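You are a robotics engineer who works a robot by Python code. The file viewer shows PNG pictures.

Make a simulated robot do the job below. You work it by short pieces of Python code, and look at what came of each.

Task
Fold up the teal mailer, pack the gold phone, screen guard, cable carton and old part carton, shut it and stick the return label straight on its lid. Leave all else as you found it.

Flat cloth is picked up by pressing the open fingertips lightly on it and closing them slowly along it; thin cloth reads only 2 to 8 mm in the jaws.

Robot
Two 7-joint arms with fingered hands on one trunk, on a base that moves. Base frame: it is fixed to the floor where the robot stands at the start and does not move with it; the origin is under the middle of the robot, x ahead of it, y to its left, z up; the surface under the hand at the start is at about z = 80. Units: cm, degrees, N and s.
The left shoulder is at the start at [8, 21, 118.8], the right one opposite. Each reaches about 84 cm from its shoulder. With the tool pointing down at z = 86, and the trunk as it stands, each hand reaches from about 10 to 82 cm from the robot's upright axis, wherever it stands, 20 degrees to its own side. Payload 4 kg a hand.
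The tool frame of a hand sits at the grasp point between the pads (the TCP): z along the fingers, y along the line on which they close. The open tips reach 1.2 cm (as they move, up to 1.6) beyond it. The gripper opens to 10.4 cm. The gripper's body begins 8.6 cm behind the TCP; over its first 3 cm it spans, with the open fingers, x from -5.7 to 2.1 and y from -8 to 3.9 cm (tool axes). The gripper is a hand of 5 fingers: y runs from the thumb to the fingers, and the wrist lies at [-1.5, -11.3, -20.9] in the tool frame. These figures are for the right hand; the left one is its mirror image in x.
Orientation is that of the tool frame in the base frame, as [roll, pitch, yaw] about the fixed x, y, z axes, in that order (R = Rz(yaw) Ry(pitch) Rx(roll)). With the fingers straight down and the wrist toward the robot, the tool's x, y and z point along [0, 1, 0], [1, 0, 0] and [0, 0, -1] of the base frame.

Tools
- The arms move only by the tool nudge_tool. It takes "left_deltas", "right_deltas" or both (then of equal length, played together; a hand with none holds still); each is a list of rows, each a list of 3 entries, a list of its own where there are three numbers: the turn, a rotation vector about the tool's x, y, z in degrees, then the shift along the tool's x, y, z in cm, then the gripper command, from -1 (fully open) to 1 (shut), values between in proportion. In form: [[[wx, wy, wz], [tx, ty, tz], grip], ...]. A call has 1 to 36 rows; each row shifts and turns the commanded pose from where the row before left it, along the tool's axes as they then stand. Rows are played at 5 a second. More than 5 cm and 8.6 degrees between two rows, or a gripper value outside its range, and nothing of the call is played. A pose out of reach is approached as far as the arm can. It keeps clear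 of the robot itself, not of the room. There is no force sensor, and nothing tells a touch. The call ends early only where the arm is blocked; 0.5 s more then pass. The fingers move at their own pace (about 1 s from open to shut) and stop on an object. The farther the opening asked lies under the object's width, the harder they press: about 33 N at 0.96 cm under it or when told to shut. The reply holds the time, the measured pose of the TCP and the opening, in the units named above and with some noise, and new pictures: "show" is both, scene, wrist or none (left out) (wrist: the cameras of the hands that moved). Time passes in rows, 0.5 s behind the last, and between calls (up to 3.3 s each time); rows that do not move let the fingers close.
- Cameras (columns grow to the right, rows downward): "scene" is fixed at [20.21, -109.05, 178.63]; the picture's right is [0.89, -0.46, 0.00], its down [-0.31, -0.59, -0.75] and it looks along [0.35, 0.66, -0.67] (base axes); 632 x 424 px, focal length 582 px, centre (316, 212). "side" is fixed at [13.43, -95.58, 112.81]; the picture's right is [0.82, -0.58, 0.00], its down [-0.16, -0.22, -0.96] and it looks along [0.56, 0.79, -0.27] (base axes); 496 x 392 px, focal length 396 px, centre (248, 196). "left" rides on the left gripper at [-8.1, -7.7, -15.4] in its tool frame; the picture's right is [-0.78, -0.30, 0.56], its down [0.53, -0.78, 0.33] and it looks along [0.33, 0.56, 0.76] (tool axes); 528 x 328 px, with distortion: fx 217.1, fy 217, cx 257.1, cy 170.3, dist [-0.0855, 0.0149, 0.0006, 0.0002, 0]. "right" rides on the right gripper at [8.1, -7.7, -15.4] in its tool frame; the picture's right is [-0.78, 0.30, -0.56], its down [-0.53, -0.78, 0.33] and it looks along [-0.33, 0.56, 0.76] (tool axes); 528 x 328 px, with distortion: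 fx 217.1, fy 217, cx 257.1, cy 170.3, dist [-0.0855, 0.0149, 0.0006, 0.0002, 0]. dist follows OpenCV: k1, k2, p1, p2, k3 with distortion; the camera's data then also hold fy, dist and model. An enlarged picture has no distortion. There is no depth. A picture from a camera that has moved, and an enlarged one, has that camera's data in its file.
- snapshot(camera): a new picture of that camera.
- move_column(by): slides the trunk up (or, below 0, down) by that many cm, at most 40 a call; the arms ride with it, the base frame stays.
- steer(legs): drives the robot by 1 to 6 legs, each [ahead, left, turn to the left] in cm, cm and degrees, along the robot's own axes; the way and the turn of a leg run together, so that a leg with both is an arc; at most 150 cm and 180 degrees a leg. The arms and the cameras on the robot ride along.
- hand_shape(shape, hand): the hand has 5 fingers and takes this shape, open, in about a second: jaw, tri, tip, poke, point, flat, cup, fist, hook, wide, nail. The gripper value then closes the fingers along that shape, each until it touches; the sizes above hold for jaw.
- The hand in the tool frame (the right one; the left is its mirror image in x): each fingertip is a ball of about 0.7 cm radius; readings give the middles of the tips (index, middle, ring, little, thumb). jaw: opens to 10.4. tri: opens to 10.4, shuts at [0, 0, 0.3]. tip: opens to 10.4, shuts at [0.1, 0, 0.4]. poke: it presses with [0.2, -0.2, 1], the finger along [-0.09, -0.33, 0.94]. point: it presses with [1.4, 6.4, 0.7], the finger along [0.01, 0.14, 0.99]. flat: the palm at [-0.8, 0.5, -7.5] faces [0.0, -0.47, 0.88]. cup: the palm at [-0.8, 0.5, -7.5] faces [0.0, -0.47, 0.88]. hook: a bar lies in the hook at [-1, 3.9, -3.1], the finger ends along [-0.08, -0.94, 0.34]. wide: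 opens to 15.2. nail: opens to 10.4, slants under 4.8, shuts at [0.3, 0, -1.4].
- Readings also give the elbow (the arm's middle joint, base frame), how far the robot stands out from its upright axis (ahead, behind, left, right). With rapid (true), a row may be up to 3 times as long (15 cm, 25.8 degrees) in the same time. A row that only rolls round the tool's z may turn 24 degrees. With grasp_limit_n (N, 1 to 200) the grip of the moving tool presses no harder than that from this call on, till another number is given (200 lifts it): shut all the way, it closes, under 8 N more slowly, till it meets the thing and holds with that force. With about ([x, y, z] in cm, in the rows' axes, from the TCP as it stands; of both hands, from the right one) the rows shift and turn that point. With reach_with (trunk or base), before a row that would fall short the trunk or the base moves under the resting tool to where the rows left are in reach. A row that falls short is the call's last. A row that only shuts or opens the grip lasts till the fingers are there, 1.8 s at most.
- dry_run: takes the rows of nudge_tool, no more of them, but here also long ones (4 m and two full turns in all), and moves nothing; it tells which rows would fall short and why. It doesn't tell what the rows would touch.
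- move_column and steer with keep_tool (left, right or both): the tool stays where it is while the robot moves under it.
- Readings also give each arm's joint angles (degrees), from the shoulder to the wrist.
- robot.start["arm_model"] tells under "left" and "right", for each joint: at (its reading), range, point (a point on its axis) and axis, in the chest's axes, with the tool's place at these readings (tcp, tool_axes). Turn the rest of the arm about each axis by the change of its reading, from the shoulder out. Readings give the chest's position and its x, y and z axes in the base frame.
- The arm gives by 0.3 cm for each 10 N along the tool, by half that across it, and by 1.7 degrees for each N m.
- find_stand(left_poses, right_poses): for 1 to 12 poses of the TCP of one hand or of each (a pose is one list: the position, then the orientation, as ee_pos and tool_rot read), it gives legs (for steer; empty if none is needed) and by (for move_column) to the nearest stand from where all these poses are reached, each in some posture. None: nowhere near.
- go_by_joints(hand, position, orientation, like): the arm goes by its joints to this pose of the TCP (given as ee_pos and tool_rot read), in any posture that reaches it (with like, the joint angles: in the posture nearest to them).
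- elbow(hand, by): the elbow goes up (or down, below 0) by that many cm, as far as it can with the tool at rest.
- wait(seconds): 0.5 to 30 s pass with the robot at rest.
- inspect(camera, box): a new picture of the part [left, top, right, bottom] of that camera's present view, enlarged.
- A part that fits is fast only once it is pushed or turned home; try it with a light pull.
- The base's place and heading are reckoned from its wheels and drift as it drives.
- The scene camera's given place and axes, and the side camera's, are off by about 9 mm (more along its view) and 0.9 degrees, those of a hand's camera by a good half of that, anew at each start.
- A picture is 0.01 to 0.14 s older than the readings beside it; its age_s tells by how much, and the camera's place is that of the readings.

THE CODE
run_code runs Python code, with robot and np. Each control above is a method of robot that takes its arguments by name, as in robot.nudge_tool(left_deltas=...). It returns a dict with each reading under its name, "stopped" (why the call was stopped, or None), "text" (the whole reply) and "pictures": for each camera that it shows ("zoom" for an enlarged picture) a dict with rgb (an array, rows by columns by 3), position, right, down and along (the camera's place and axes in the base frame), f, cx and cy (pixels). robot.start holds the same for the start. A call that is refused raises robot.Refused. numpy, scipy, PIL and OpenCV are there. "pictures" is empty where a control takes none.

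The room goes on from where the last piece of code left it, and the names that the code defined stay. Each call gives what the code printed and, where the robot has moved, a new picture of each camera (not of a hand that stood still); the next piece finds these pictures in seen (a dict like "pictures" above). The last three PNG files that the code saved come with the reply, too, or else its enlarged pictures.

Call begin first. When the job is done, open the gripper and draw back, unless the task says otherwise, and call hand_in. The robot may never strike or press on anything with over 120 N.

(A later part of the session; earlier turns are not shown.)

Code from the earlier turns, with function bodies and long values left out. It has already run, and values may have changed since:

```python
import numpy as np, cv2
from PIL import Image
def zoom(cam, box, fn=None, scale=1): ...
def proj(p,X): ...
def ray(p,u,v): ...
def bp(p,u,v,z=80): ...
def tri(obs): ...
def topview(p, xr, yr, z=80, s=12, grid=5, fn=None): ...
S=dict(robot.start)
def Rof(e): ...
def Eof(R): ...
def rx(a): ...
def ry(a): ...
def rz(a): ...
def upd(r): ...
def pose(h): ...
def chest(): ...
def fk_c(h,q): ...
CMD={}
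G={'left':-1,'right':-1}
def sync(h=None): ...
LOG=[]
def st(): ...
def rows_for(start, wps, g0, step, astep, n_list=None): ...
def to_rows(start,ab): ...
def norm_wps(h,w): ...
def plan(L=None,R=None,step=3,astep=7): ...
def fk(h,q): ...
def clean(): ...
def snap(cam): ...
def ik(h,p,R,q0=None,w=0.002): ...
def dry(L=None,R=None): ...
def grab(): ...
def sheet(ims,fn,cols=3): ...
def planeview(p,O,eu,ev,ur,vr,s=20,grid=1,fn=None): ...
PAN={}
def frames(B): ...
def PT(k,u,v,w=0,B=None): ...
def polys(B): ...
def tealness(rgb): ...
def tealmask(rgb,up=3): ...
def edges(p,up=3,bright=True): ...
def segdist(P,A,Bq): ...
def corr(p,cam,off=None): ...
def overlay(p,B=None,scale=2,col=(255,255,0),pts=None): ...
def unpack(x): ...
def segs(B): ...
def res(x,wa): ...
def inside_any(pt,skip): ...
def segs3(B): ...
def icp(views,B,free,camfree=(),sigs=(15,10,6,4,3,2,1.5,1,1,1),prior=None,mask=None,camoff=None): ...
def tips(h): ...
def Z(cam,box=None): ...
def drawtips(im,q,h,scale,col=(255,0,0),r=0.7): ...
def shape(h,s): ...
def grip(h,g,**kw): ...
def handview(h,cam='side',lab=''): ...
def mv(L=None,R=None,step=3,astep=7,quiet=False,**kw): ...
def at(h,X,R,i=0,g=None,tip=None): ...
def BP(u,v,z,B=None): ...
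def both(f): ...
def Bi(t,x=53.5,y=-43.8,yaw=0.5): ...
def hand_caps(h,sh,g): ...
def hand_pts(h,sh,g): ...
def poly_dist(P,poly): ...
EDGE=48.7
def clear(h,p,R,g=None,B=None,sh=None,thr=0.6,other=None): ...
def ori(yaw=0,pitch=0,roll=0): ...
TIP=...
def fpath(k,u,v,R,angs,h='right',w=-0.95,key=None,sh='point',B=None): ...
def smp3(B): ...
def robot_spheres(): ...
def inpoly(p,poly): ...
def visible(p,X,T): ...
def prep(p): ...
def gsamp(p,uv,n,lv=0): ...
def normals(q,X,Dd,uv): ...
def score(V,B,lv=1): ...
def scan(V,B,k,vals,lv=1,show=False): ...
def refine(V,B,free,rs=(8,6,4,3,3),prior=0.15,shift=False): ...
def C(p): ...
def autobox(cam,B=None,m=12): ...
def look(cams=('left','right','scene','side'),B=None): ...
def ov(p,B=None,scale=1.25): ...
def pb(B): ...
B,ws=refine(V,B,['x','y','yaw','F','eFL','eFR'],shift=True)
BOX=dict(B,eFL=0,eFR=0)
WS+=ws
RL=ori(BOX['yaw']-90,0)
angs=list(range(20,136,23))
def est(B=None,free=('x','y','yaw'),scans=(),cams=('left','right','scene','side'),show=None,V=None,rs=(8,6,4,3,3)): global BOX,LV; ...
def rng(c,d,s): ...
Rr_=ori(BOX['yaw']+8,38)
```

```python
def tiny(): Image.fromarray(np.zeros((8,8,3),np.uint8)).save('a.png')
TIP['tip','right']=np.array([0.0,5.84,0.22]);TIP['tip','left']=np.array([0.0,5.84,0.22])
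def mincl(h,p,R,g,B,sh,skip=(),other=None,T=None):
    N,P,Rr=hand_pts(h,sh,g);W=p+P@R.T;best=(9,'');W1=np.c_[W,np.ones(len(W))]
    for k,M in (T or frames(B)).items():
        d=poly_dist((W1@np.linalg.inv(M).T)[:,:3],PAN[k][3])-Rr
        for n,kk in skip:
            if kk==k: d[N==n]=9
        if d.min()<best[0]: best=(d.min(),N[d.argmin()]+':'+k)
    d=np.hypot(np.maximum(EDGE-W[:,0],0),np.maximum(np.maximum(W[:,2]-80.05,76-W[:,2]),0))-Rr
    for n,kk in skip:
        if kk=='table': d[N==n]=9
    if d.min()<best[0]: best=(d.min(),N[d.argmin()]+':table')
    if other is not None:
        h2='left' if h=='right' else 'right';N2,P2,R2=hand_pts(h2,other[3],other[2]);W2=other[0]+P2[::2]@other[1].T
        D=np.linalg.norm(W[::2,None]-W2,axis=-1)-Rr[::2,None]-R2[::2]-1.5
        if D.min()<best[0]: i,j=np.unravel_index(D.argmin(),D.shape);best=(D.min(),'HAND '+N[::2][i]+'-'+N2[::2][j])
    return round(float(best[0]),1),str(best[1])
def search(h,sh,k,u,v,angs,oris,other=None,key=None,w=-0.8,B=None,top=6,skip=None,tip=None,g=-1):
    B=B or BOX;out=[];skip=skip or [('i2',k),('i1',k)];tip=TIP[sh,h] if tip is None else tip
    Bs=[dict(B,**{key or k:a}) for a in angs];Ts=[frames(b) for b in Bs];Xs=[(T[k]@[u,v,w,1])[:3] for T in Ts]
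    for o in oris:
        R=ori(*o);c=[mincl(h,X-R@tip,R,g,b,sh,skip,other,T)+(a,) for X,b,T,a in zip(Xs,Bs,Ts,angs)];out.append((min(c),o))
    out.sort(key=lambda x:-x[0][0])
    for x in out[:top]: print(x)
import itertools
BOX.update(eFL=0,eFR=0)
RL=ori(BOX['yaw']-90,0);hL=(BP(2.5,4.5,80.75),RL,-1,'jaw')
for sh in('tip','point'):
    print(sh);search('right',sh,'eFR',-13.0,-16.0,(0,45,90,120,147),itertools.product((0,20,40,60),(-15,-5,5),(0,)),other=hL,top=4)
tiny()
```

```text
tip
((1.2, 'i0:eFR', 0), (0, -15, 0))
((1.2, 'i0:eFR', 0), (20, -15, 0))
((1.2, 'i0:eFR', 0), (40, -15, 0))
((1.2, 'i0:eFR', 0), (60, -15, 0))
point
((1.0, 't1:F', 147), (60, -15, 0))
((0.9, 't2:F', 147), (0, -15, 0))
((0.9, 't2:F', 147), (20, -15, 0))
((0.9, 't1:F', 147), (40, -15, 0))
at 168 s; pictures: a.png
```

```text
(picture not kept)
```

```python
def chk(L=None,R=None,B=None,shl=None,shr=None,thr=0.8,skip=()):
    ab=plan(L,R,2.0,8);B=B or BOX;T=frames(B);sh={'left':shl or S['left_shape'],'right':shr or S['right_shape']};n=len(next(iter(ab.values())))
    for h in ab:
        h2='left' if h=='right' else 'right';bad={}
        for i,(p,R_,g) in enumerate(ab[h]):
            o=(ab[h2][i] if h2 in ab else CMD[h2]+(G[h2],))+(sh[h2],)
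            c=mincl(h,p,R_,g,B,sh[h],skip,o,T)
            if c[0]<thr and c[0]<bad.get(c[1],(9,))[0]: bad[c[1]]=(c[0],f'{i}/{n}')
        print(h,'clear' if not bad else bad)
def up(h,d,dx=0,dy=0): return (CMD[h][0]+[dx,dy,d],CMD[h][1])
mv(R=[up('right',2,-2),up('right',12,-4,-6)],quiet=True)
mv(L=[up('left',2),(BP(2.5,4.5,83),RL),(BP(2.5,4.5,80.8),RL)],quiet=True)
shape('right','tip');upd(robot.wait(seconds=0.5));print(S['right_fingertips'])
Re=ori(BOX['yaw']+20,-12)
s0=fpath('eFR',-13.0,-16.0,Re,[-15],w=-0.8,sh='tip')[0]
w=[(s0[0]+[0,0,7],Re),s0];chk(R=w);dry(R=w+fpath('eFR',-13.0,-16.0,Re,[0,45,90,147],w=-0.8,sh='tip'))
mv(R=w,astep=8)
est(BOX,('x','y','yaw','F','eFL','eFR'),show=('side',));
```

```text
[[-0.04, 5.85, 0.16], [-0.97, -0.33, -4.68], [-2.4, -0.73, -5.57], [-3.71, -0.78, -6.18], [-0.03, -5.84, 0.14]]
right clear
every row is in reach
left jaw [ 58.04 -39.55  81.29] [179.1   0.    3.5] op 9.26 err [ 0.02 -0.01  0.49] [-0.9 -0.1 -0.2] q [ -4  30  -6  50  42 -75 -88] elb [ 27 -24 106]
right tip [ 41.74 -62.29  86.83] [-168.    -0.2  113.7] op 9.32 err [-0.22  0.14 -0.13] [0.2 0.1 0. ] q [-18 -15  17 112  14 -73 -22] elb [  5 -68 104]
{'x': 55.9, 'y': -44.21, 'z': 80.3, 'yaw': 3.7, 'F': 86.5, 'eFL': -1.6, 'eFR': -0.8}
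at 181 s; pictures: scene, right, left, side, a.png
```

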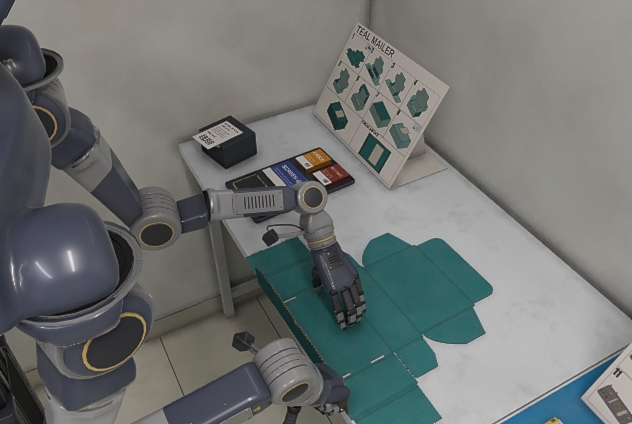

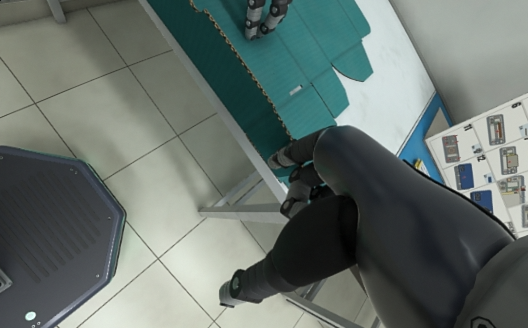

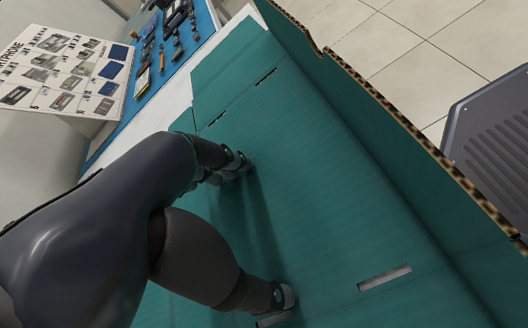

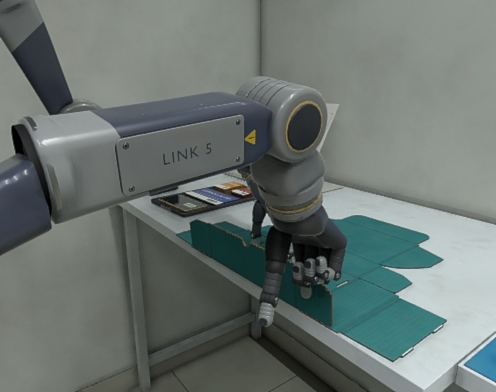

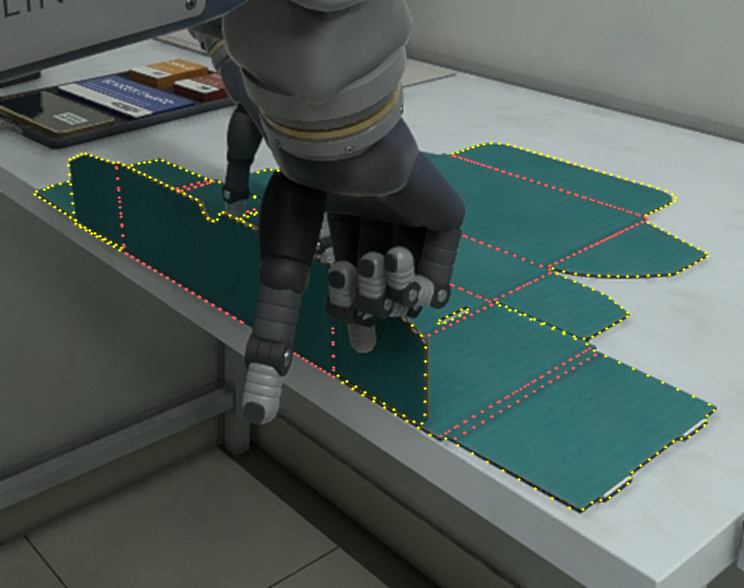

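```python
mv(R=fpath('eFR',-13.0,-16.0,Re,range(-5,146,10),w=-0.8,sh='tip'),step=1.2,quiet=True)
est(dict(BOX,eFR=140),('x','y','yaw','F','eFL','eFR'),[('F',rng(84,10,2)),('eFR',rng(135,21,3))]);V1=LV;B1=BOX
print(np.linalg.inv(frames(BOX)['eFR'])@np.r_[tips('right')[0],1])
BOX=dict(BOX,F=86.5)
mv(R=fpath('eFR',-13.0,-16.0,Re,range(135,64,-10),w=-0.8,sh='tip'),step=1.2,quiet=True);mv(R=up('right',6),quiet=True)
est(dict(BOX,eFR=90),('x','y','yaw','F','eFL','eFR'),[('F',rng(84,10,2)),('eFR',rng(90,30,3))])
sheet([ov(V1[0],B1,1),ov(V1[1],B1,1),ov(LV[0],BOX,1),ov(LV[1],BOX,1)],'a.png',2)
```

```text
{'x': 56.45, 'y': -44.05, 'z': 80.3, 'yaw': 6.1, 'F': 68.6, 'eFL': 3.7, 'eFR': 157.0}
[-12.37 -15.71  -1.42   1.  ]
{'x': 56.6, 'y': -44.25, 'z': 80.3, 'yaw': 6.8, 'F': 96.9, 'eFL': -0.8, 'eFR': 91.5}
at 198 s; pictures: scene, right, side, a.png
```

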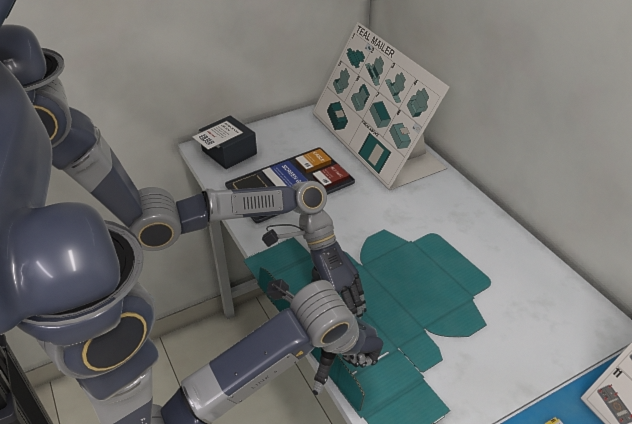

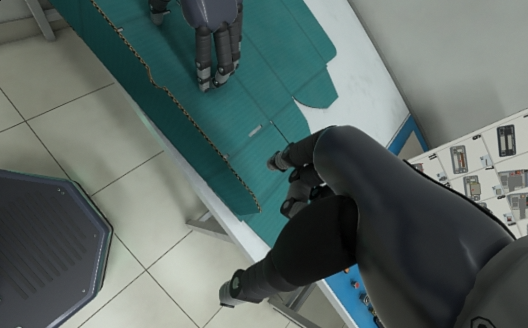

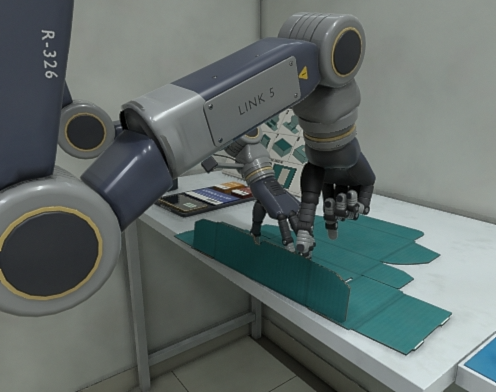

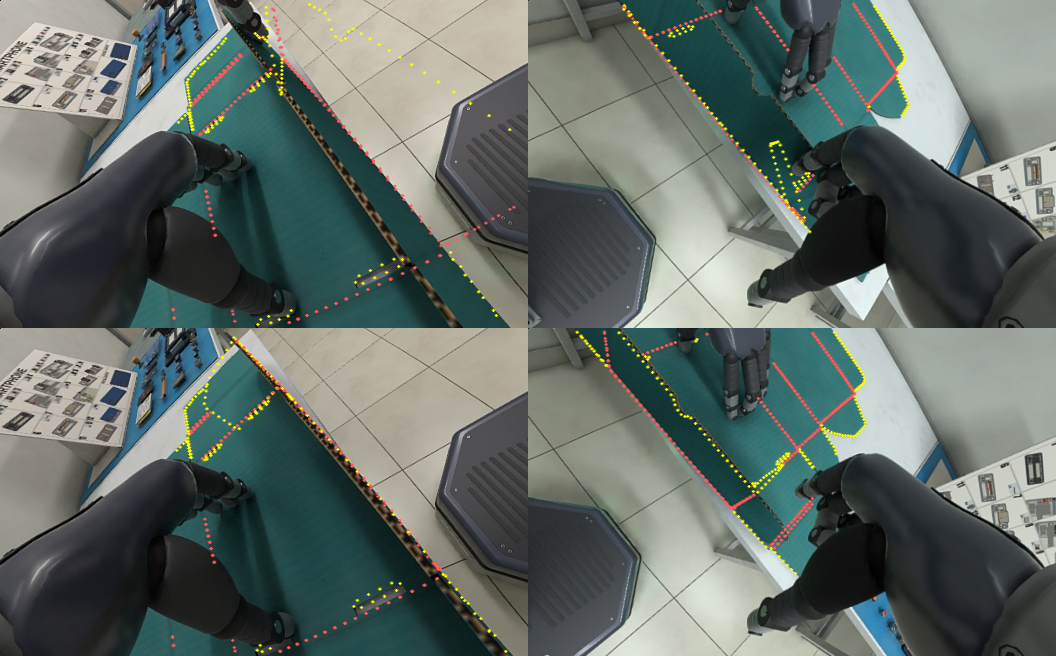

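```python
est(dict(BOX,eFR=5),('x','y','yaw','F','eFL','eFR'),[('F',rng(98,10,2)),('eFR',rng(10,30,3))],V=LV);V2=LV;B2=BOX
B1=est(dict(BOX,eFR=5,F=125),('x','y','yaw','F','eFL','eFR'),[('F',rng(125,20,2)),('eFR',rng(10,30,3))],V=V1);BOX=B2
print(np.linalg.inv(frames(B1)['eFR'])@np.r_[LOG[-3]['right_ee_pos']+Rof(LOG[-3]['right_tool_rot'])@LOG[-3]['right_fingertips'][0],1],LOG[-3]['right_fingertips'][0])
sheet([ov(V1[3],B1,1.3),ov(V2[3],B2,1.3)],'a.png',2)
```

```text
{'x': 56.6, 'y': -44.28, 'z': 80.3, 'yaw': 6.9, 'F': 97.0, 'eFL': -0.8, 'eFR': 0.2}
{'x': 56.54, 'y': -44.21, 'z': 80.3, 'yaw': 6.6, 'F': 105.6, 'eFL': -0.6, 'eFR': 1.1}
[-13.17  -7.75  -0.56   1.  ] [0.1, 4.9, 0.45]
at 198 s; pictures: a.png
```

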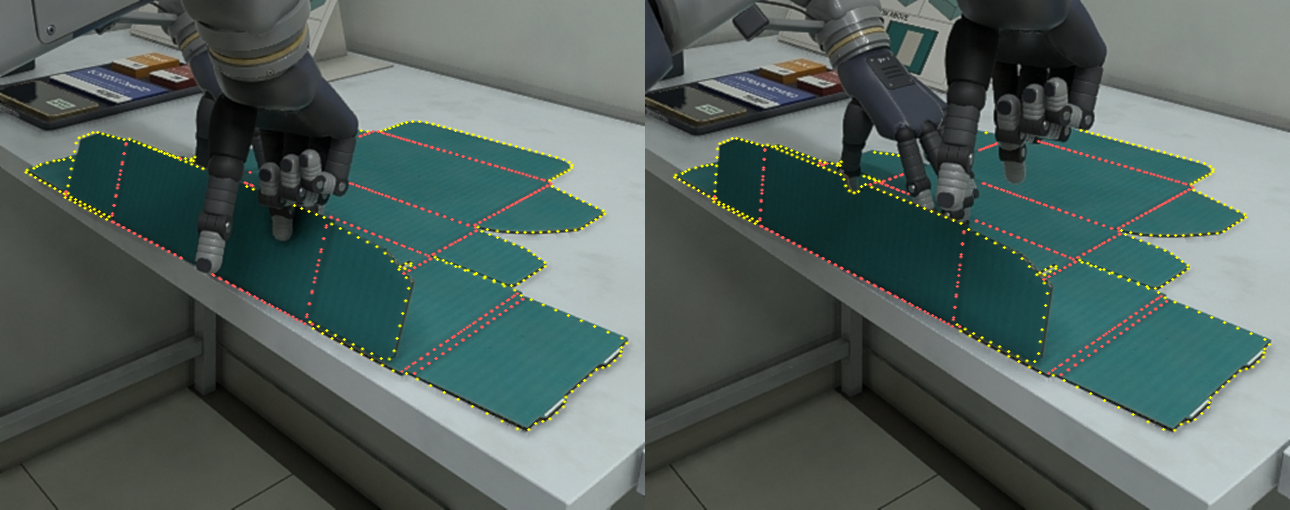

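```python
BOX.update(eFL=0,eFR=0)
mv(R=up('right',4,-3,-6),quiet=True)
RL=ori(BOX['yaw']-90,0,0);RL2=ori(BOX['yaw']-90,0,16)
def holdpose(u,v,R,z=81.05,press=0.5,h='left'):
    t=np.array([-0.3 if h=='left' else 0.3,0,0.28]);return (BP(u,v,z-press)-R@t,R)
h1=holdpose(-4.3,4.3,RL);h2=holdpose(-4.3,4.3,RL2)
print(clear('left',*h1),[ (f,clear('left',*h2,B=dict(BOX,F=f),thr=0.1)) for f in (90,85,80)])
w=[up('left',1.5),(h1[0]+[0,0,1.5],RL)];chk(L=w,thr=0.1);dry(L=w+[h1,h2])
mv(L=w+[h1],quiet=True);mv(L=[holdpose(-4.3,4.3,ori(BOX['yaw']-90,0,8)),h2],astep=3);print(tips('left')[:,2])
est(dict(BOX,F=84),('x','y','yaw','F','eFL','eFR'),[('F',rng(84,14,2))],show=('side',));
```

```text
{'i2:base': -0.5, 'm2:base': -0.5, 't2:base': -0.5, 'r2:base': -0.1, 't2:SL': 0.5, 'i2:table': -0.3, 'm2:table': -0.3, 't2:table': -0.2, 'r2:table': 0.1} [(90, {'i2:base': -0.6, 'm2:base': -0.2, 't2:base': -0.4, 't0:F': -0.2, 'i0:F': -0.3, 'palm:F': -0.3, 'i2:table': -0.4, 'm2:table': 0.1, 't2:table': -0.1}), (85, {'i2:base': -0.6, 'm2:base': -0.2, 't2:base': -0.4, 'palm:F': 0.1, 'i2:table': -0.4, 'm2:table': 0.1, 't2:table': -0.1}), (80, {'i2:base': -0.6, 'm2:base': -0.2, 't2:base': -0.4, 'i2:table': -0.4, 'm2:table': 0.1, 't2:table': -0.1})]
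left clear
every row is in reach
left jaw [ 52.04 -40.58  81.11] [179.4 -15.9   6.8] op 9.58 err [-0.04 -0.03  0.21] [-0.6  0.  -0.2] q [ -6   6  -7  79  36 -61 -87] elb [ 15 -23 103]
right tip [ 45.57 -66.43  97.21] [-168.     0.   113.8] op 9.57 err [-0.13  0.14 -0.07] [0.  0.  0.1] q [  -9    4   23  119   14 -101  -32] elb [ 14 -65 102]
[80.74 81.15 81.85 84.2  81.01]
{'x': 56.54, 'y': -44.28, 'z': 80.3, 'yaw': 6.9, 'F': 82.3, 'eFL': -1.2, 'eFR': -0.2}
at 208 s; pictures: scene, right, left, side, a.png
```

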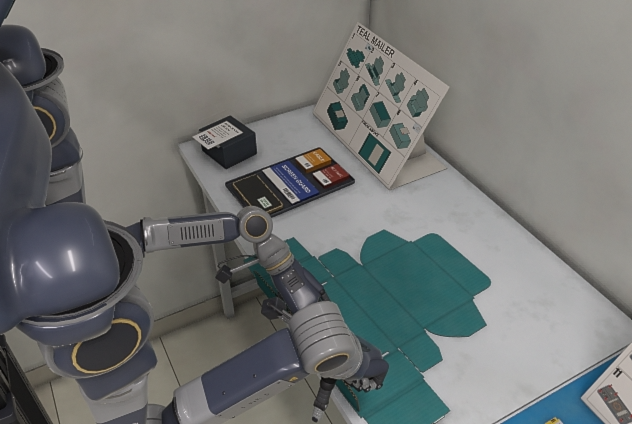

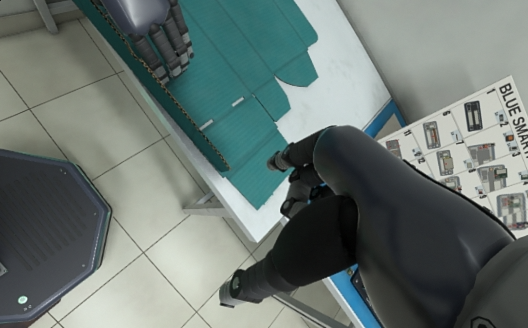

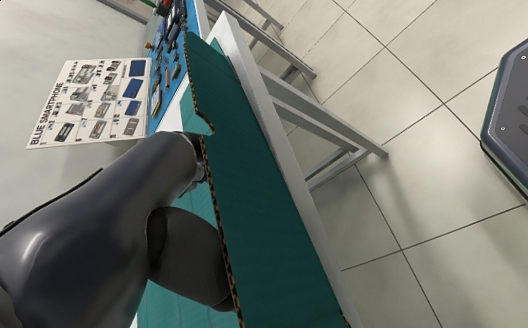

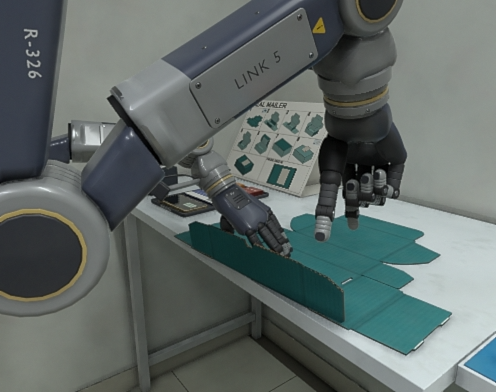

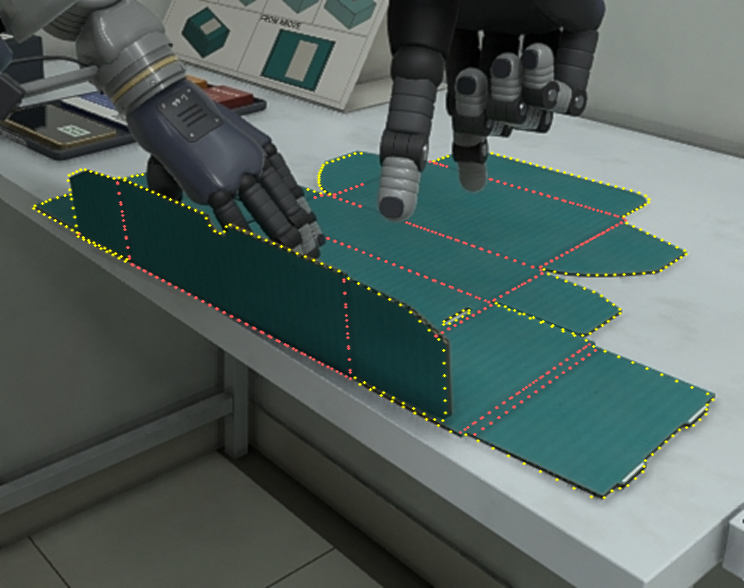

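```python
BOX.update(eFL=0,eFR=0)
hL=CMD['left']+(-1,'jaw')
search('right','tip','eFR',-12.7,-16.2,(0,45,90,120,147),itertools.product((7,27,47),(-12,),(0,)),other=hL,top=4)
Re=ori(BOX['yaw']+20,-12)
ep=lambda angs:fpath('eFR',-12.7,-16.2,Re,angs,w=-0.8,sh='tip')
s0=ep([-15])[0];w=[(s0[0]+[0,0,7],Re),s0];chk(R=w)
mv(R=w,astep=8,quiet=True);mv(R=ep(range(-5,86,10)),step=1.2)
est(dict(BOX,eFR=80),('x','y','yaw','F','eFL','eFR'),[('F',rng(84,10,2)),('eFR',rng(60,60,3))],show=('side','right'));print(S['right_fingertips'][0])
```

```text
((0.9, 'i0:eFR', 0), (7, -12, 0))
((0.9, 'i0:eFR', 0), (27, -12, 0))
((0.9, 'i0:eFR', 0), (47, -12, 0))
right clear
left jaw [ 52.1  -40.81  81.48] [179. -16.   7.] op 9.11 err [ 0.02 -0.26  0.58] [-1.  -0.1 -0.2] q [ -6   6  -7  79  36 -61 -88] elb [ 15 -23 103]
right tip [ 49.41 -59.64  87.17] [-167.9   -0.2  116.9] op 9.92 err [-0.02 -0.01 -0.17] [0.1 0.2 0. ] q [-16   2  14 100  10 -78 -25] elb [ 13 -65 102]
{'x': 56.58, 'y': -44.21, 'z': 80.3, 'yaw': 6.9, 'F': 83.7, 'eFL': -2.0, 'eFR': 88.4}
[0.06, 5.97, 0.23]
at 218 s; pictures: scene, right, side, a.png
```

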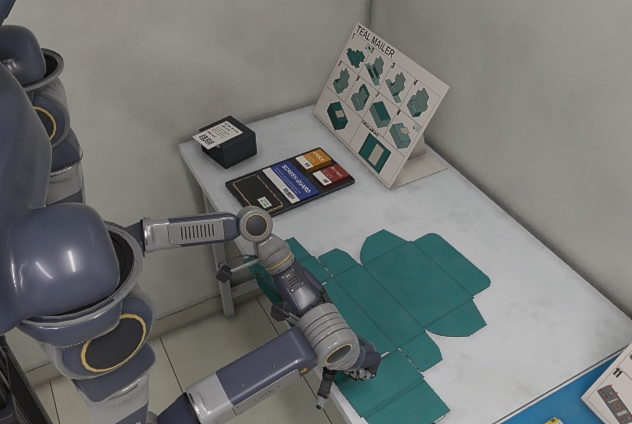

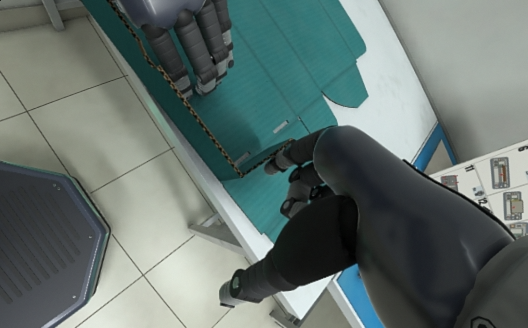

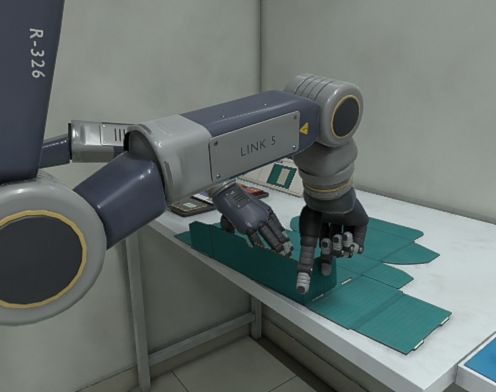

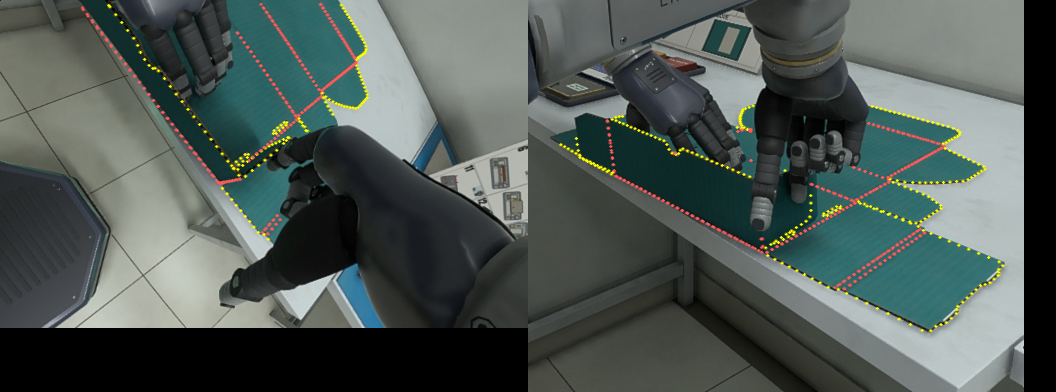

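```python
BOX.update(F=82)
mv(R=ep(range(95,146,10)),step=1.2,quiet=True)
B0=BOX
est(dict(BOX,eFR=140),('x','y','yaw','F','eFR'),[('F',rng(80,10,2)),('eFR',rng(140,21,3))]);V1=LV;B1=BOX
BOX=B0
mv(R=ep(range(135,64,-10)),step=1.2,quiet=True);mv(R=up('right',6),quiet=True)
est(dict(BOX,eFR=90),('x','y','yaw','F','eFR'),[('F',rng(82,10,2)),('eFR',rng(90,30,3))])
sheet([ov(V1[1],B1,1),ov(LV[1],BOX,1)],'a.png',2)
```

```text
{'x': 56.56, 'y': -44.06, 'z': 80.3, 'yaw': 6.6, 'F': 70.5, 'eFL': -2.0, 'eFR': 137.8}
{'x': 56.55, 'y': -44.06, 'z': 80.3, 'yaw': 6.6, 'F': 83.1, 'eFL': -2.0, 'eFR': 107.7}
at 230 s; pictures: scene, right, left, side, a.png
```

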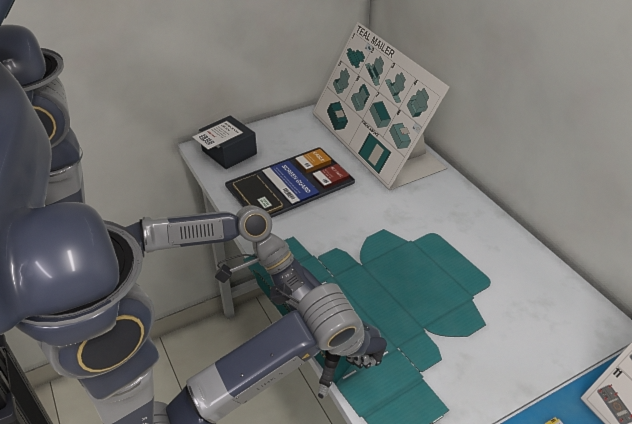

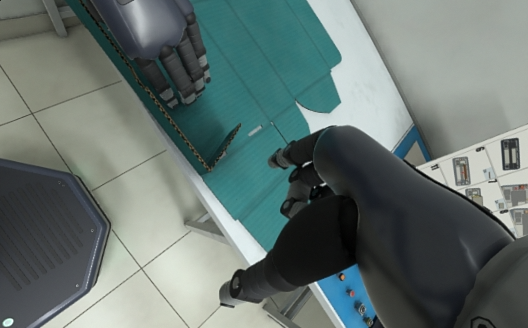

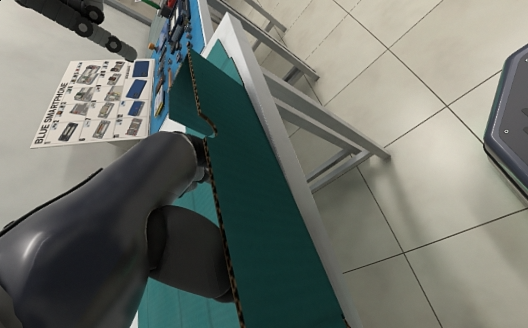

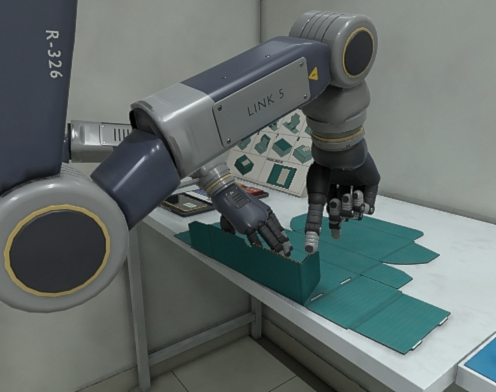

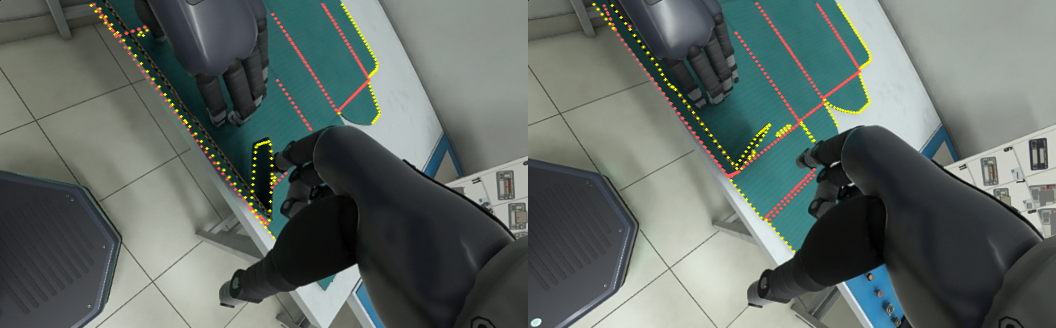

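```python
BOX.update(F=82)
ep2=lambda angs:fpath('eFR',-12.7,-16.2,Re,angs,w=0.75,sh='tip')
s0=ep2([125])[0];w=[(s0[0]+[0,0,6],Re),s0];chk(R=w)
mv(R=w,quiet=True);mv(R=ep2(range(115,64,-10)),step=1.2,quiet=True)
B0=BOX
est(dict(BOX,eFR=68),('x','y','yaw','F','eFR'),[('eFR',rng(68,21,3))],cams=('right','side'))
BOX=B0
mv(R=ep2(range(75,116,10)),step=1.2,quiet=True);mv(R=up('right',6),quiet=True)
est(dict(BOX,eFR=90),('x','y','yaw','F','eFR'),[('F',rng(82,10,2)),('eFR',rng(90,30,3))],show=('right','side'));
```

```text
right clear
{'x': 56.57, 'y': -44.1, 'z': 80.3, 'yaw': 6.7, 'F': 83.5, 'eFL': -2.0, 'eFR': 62.4}
{'x': 56.56, 'y': -44.1, 'z': 80.3, 'yaw': 6.7, 'F': 83.1, 'eFL': -2.0, 'eFR': 81.4}
at 235 s; pictures: scene, right, side, a.png
```

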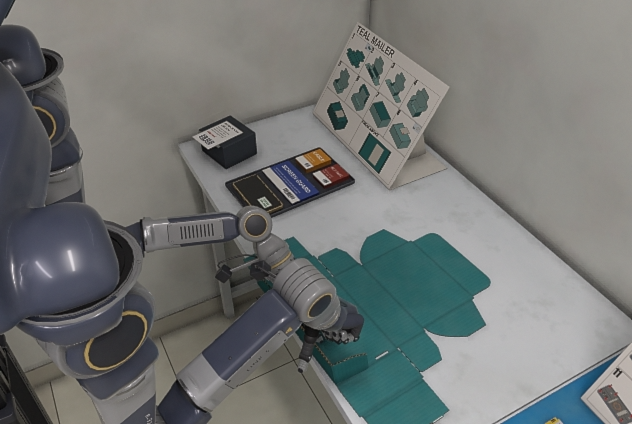

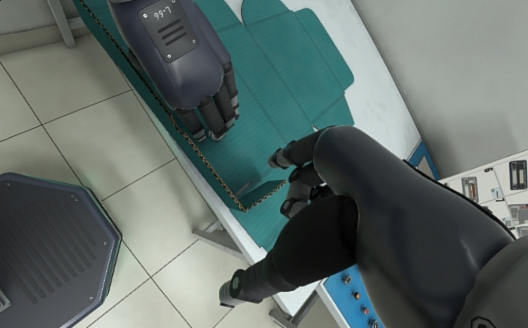

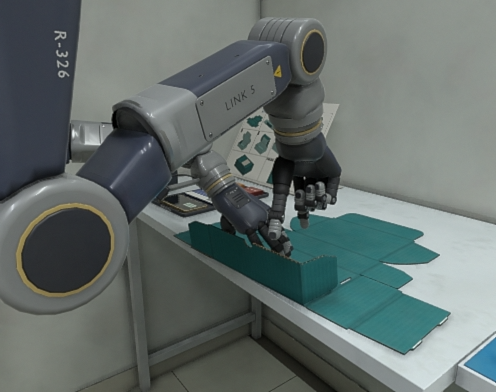

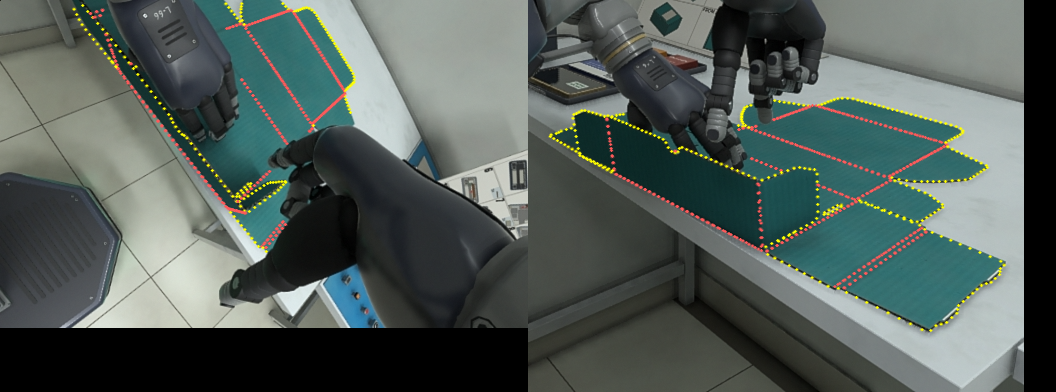

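```python
BOX.update(F=81)
s0=ep([62])[0];w=[(s0[0]+[0,0,6],Re),s0];chk(R=w)
mv(R=w,quiet=True);mv(R=ep([72,82,92,102,112,119]),step=1.2,quiet=True)
B0=BOX
est(dict(BOX,eFR=115),('x','y','yaw','F','eFR'),[('eFR',rng(115,15,3))],cams=('right','side'))
BOX=B0
mv(R=ep([105,95,85,75]),step=1.2,quiet=True);mv(R=up('right',7),quiet=True)
est(dict(BOX,eFR=90),('x','y','yaw','F','eFR'),[('F',rng(82,10,2)),('eFR',rng(90,30,3))])
mv(L=[holdpose(-4.3,4.3,ori(BOX['yaw']-90,0,8)),h1],astep=3,quiet=True)
est(dict(BOX,F=90),('x','y','yaw','F','eFR'),[('F',rng(90,10,2)),('eFR',rng(90,15,3))],show=('right','side'));
```

```text
right clear
{'x': 56.61, 'y': -44.11, 'z': 80.3, 'yaw': 6.7, 'F': 83.2, 'eFL': -2.0, 'eFR': 124.1}
{'x': 56.54, 'y': -44.06, 'z': 80.3, 'yaw': 6.6, 'F': 82.3, 'eFL': -2.0, 'eFR': 92.2}
{'x': 56.56, 'y': -44.08, 'z': 80.3, 'yaw': 6.7, 'F': 84.1, 'eFL': -2.0, 'eFR': 92.7}
at 250 s; pictures: scene, right, left, side, a.png
```

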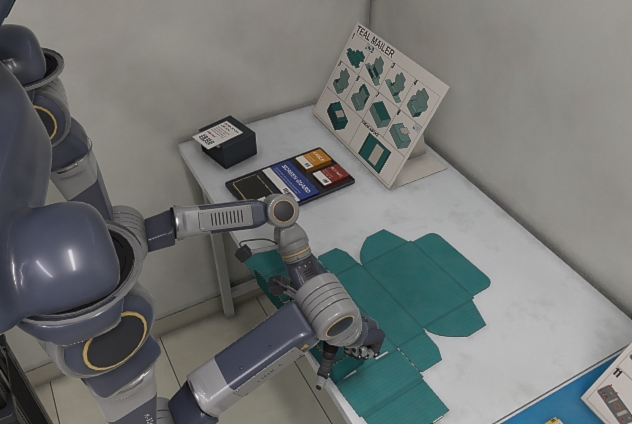

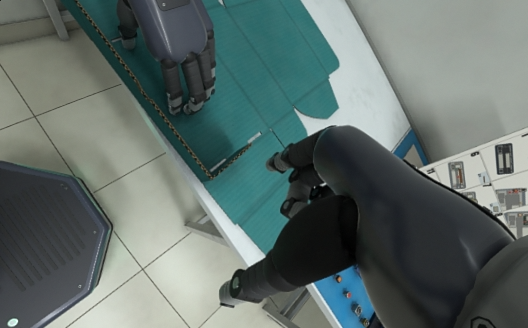

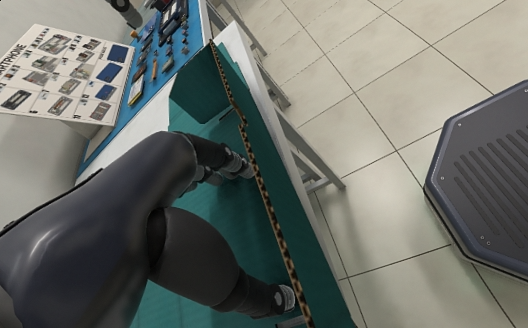

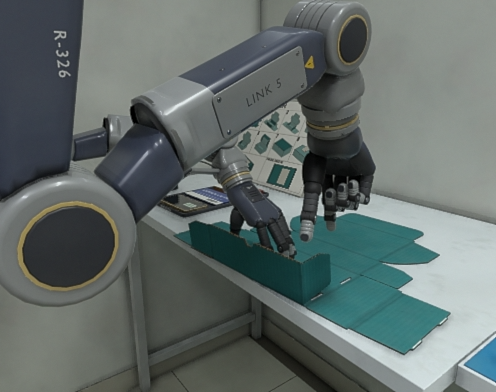

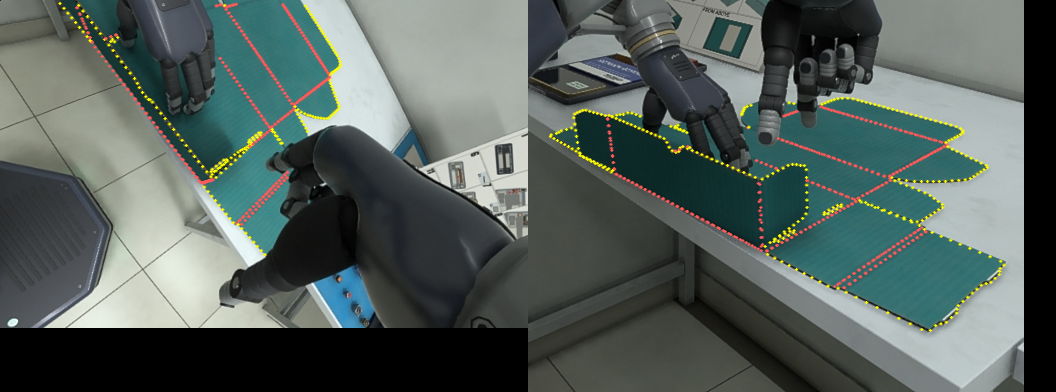

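```python
BOX.update(eFL=0)
ReL=ori(BOX['yaw']-20,-12)
epL=lambda angs,w=-0.8:fpath('eFL',-12.7,16.2,ReL,angs,h='left',w=w,sh='tip')
s0=epL([-18])[0]
w=[up('left',1.5,1),up('left',11,1),(s0[0]+[0,0,9],ReL)];chk(L=w,thr=0.3)
mv(L=w,astep=8,step=4,quiet=True);shape('left','tip');shape('right','jaw')
RR=ori(BOX['yaw']+90,0,0);RR2=ori(BOX['yaw']+90,0,-16)
h1=holdpose(-4.3,-3.3,RR,h='right');h2=holdpose(-4.3,-3.3,RR2,h='right')
w=[up('right',3),(h1[0]+[0,0,12],RR),(h1[0]+[0,0,1.5],RR)];chk(R=w,thr=0.5);dry(R=w+[h1,h2]);print(clear('right',*h2,thr=0.3))
mv(R=w,astep=8,quiet=True);print(tips('right')[:,2])
mv(R=h1,quiet=True);print(tips('right')[:,2]);mv(R=h2,astep=4);print(tips('right')[:,2])
est(BOX,('x','y','yaw','F','eFR','eFL'),show=('left','side'));
```

```text
left clear
right clear
every row is in reach
{'i2:base': -0.6, 'm2:base': -0.2, 't2:base': -0.4, 'palm:F': 0.2, 'i2:table': -0.4, 'm2:table': 0.1, 't2:table': -0.1}
[81.65 81.62 82.16 83.92 81.86]
[80.87 81.07 81.41 83.18 80.86]
left tip [ 39.09 -28.51  95.52] [-168.3    0.    76.6] op 9.16 err [-0.    0.04  0.01] [-0.1 -0.3 -0.1] q [ -3 -15  -4 129   2 -89  -7] elb [  4 -23 104]
right jaw [ 52.58 -47.82  81.26] [ 179.4   15.9 -173.1] op 9.75 err [-0.36 -0.04  0.36] [0.6 0.2 0.4] q [ -15   12    8   73   38  -72 -103] elb [ 18 -64 103]
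[80.86 81.25 82.15 84.24 81.13]
{'x': 56.64, 'y': -44.0, 'z': 80.3, 'yaw': 6.5, 'F': 82.7, 'eFL': -0.7, 'eFR': 91.6}
at 268 s; pictures: scene, right, left, side, a.png
```

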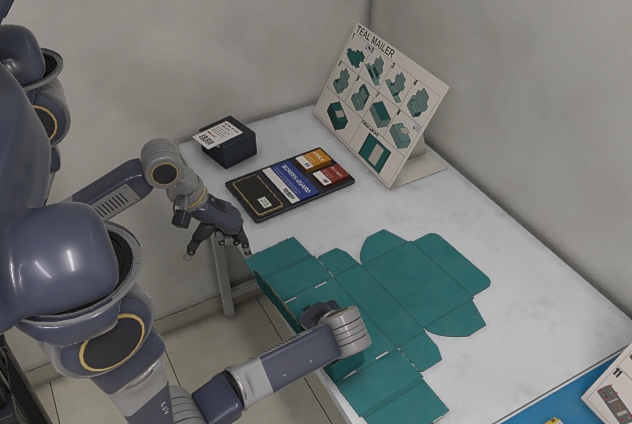

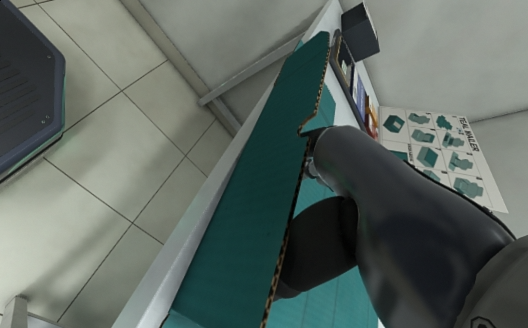

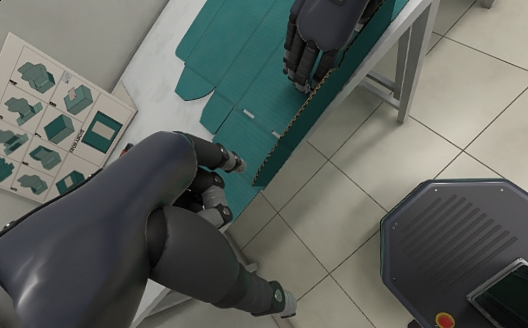

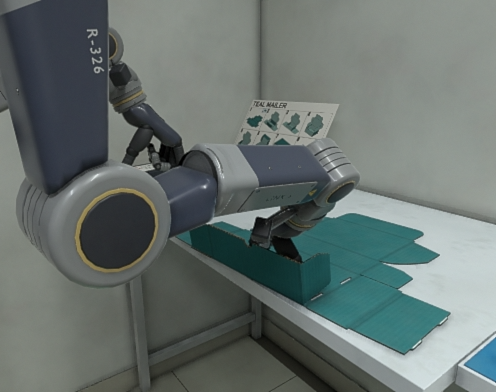

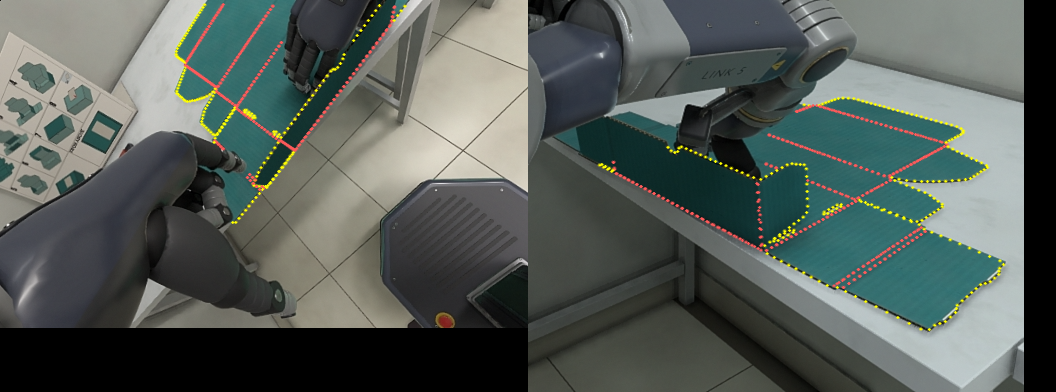

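```python
BOX.update(F=82,eFL=0)
s0=epL([-18])[0];chk(L=[s0]);
mv(L=[s0],quiet=True);mv(L=epL(list(range(-5,116,10))+[120]),step=1.2,quiet=True)
B0=BOX
est(dict(BOX,eFL=120),('x','y','yaw','F','eFL'),[('F',rng(80,8,2)),('eFL',rng(118,21,3))]);V1=LV;B1=BOX
BOX=B0
mv(L=epL([105,95,85,75]),step=1.2,quiet=True);mv(L=up('left',7),quiet=True)
est(dict(BOX,eFL=90),('x','y','yaw','F','eFL','eFR'),[('F',rng(82,10,2)),('eFL',rng(90,30,3))])
sheet([ov(V1[0],B1,1),ov(LV[0],BOX,1)],'a.png',2)
```

```text
left clear
{'x': 56.73, 'y': -44.21, 'z': 80.3, 'yaw': 5.8, 'F': 83.6, 'eFL': 128.4, 'eFR': 91.6}
{'x': 56.72, 'y': -44.22, 'z': 80.3, 'yaw': 5.9, 'F': 83.8, 'eFL': 95.2, 'eFR': 91.5}
at 286 s; pictures: scene, left, side, a.png
```

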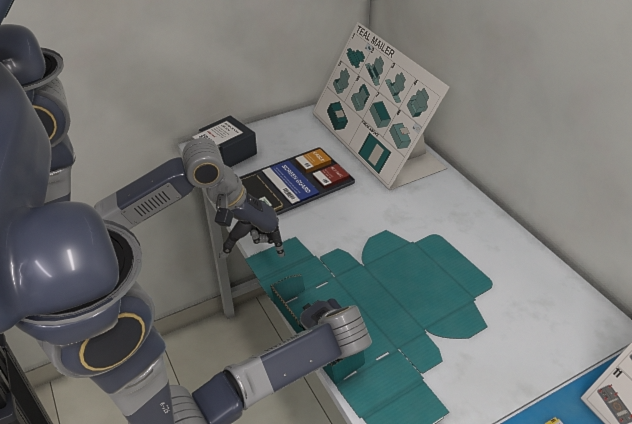

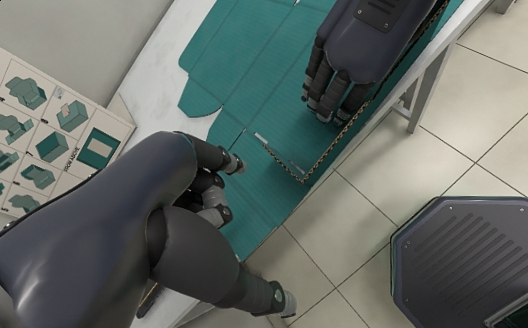

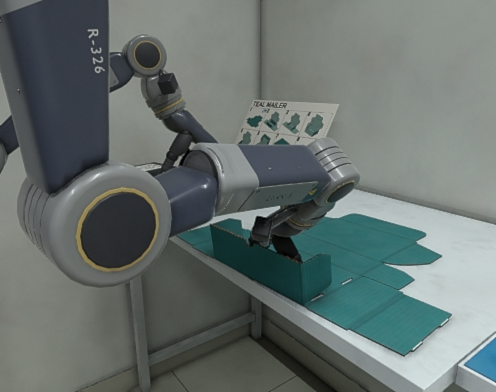

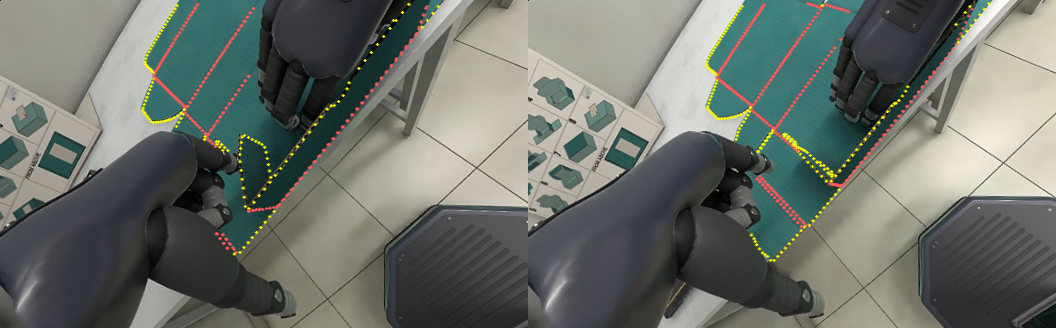

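```python
w=[h1,up('right',1.5,1),(h1[0]+[1,0,14],RR),([52,-66,106],ori(20,0,20))]
w[1]=(h1[0]+[0.5,0,1.5],RR)
chk(R=w[1:],thr=0.3)
mv(R=w[:1],astep=4,quiet=True);mv(R=w[1:],astep=8,step=4,quiet=True)
shape('left','jaw');grip('left',0.2)
est(BOX,('x','y','yaw','F','eFL','eFR'))
Rg=ori(BOX['yaw'],-5)
pg=PT('F',-12.6,3.0,-0.1)
w=[(pg+[0,0,7],Rg),(pg,Rg)];chk(L=w);mv(L=w,astep=8,quiet=True)
grip('left',1,grasp_limit_n=20);upd(robot.wait(seconds=0.5));st();print(S['left_fingertips'])
est(BOX,('x','y','yaw','F','eFL','eFR'),show=('left','right'));
```

```text
right {'i2:base': (0.2, '0/20')}
{'x': 56.71, 'y': -44.23, 'z': 80.3, 'yaw': 5.9, 'F': 83.8, 'eFL': 95.6, 'eFR': 91.5}
left clear
left jaw [ 48.36 -42.19  85.1 ] [-174.8    0.2   95.9] op 0.05 err [ 0.05 -0.07 -0.1 ] [-0.2  0.2 -0. ] q [-21   3 -19  92 -23 -72  48] elb [ 14 -23 102]
right jaw [ 52.   -65.82 105.87] [-179.9  -20.1  110.2] op 9.72 err [ 0.    0.18 -0.13] [0.1 0.1 0.2] q [  -3   26   34  110   29 -115  -27] elb [ 25 -64 105]
[[-0.48, 0.62, 0.31], [1.1, 0.52, 0.36], [2.71, 0.29, -0.01], [4.17, 0.34, -1.19], [0.04, -0.72, 0.26]]
{'x': 56.03, 'y': -43.62, 'z': 80.3, 'yaw': 11.4, 'F': 90.3, 'eFL': 95.9, 'eFR': 91.2}
at 309 s; pictures: scene, right, left, side, a.png
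```

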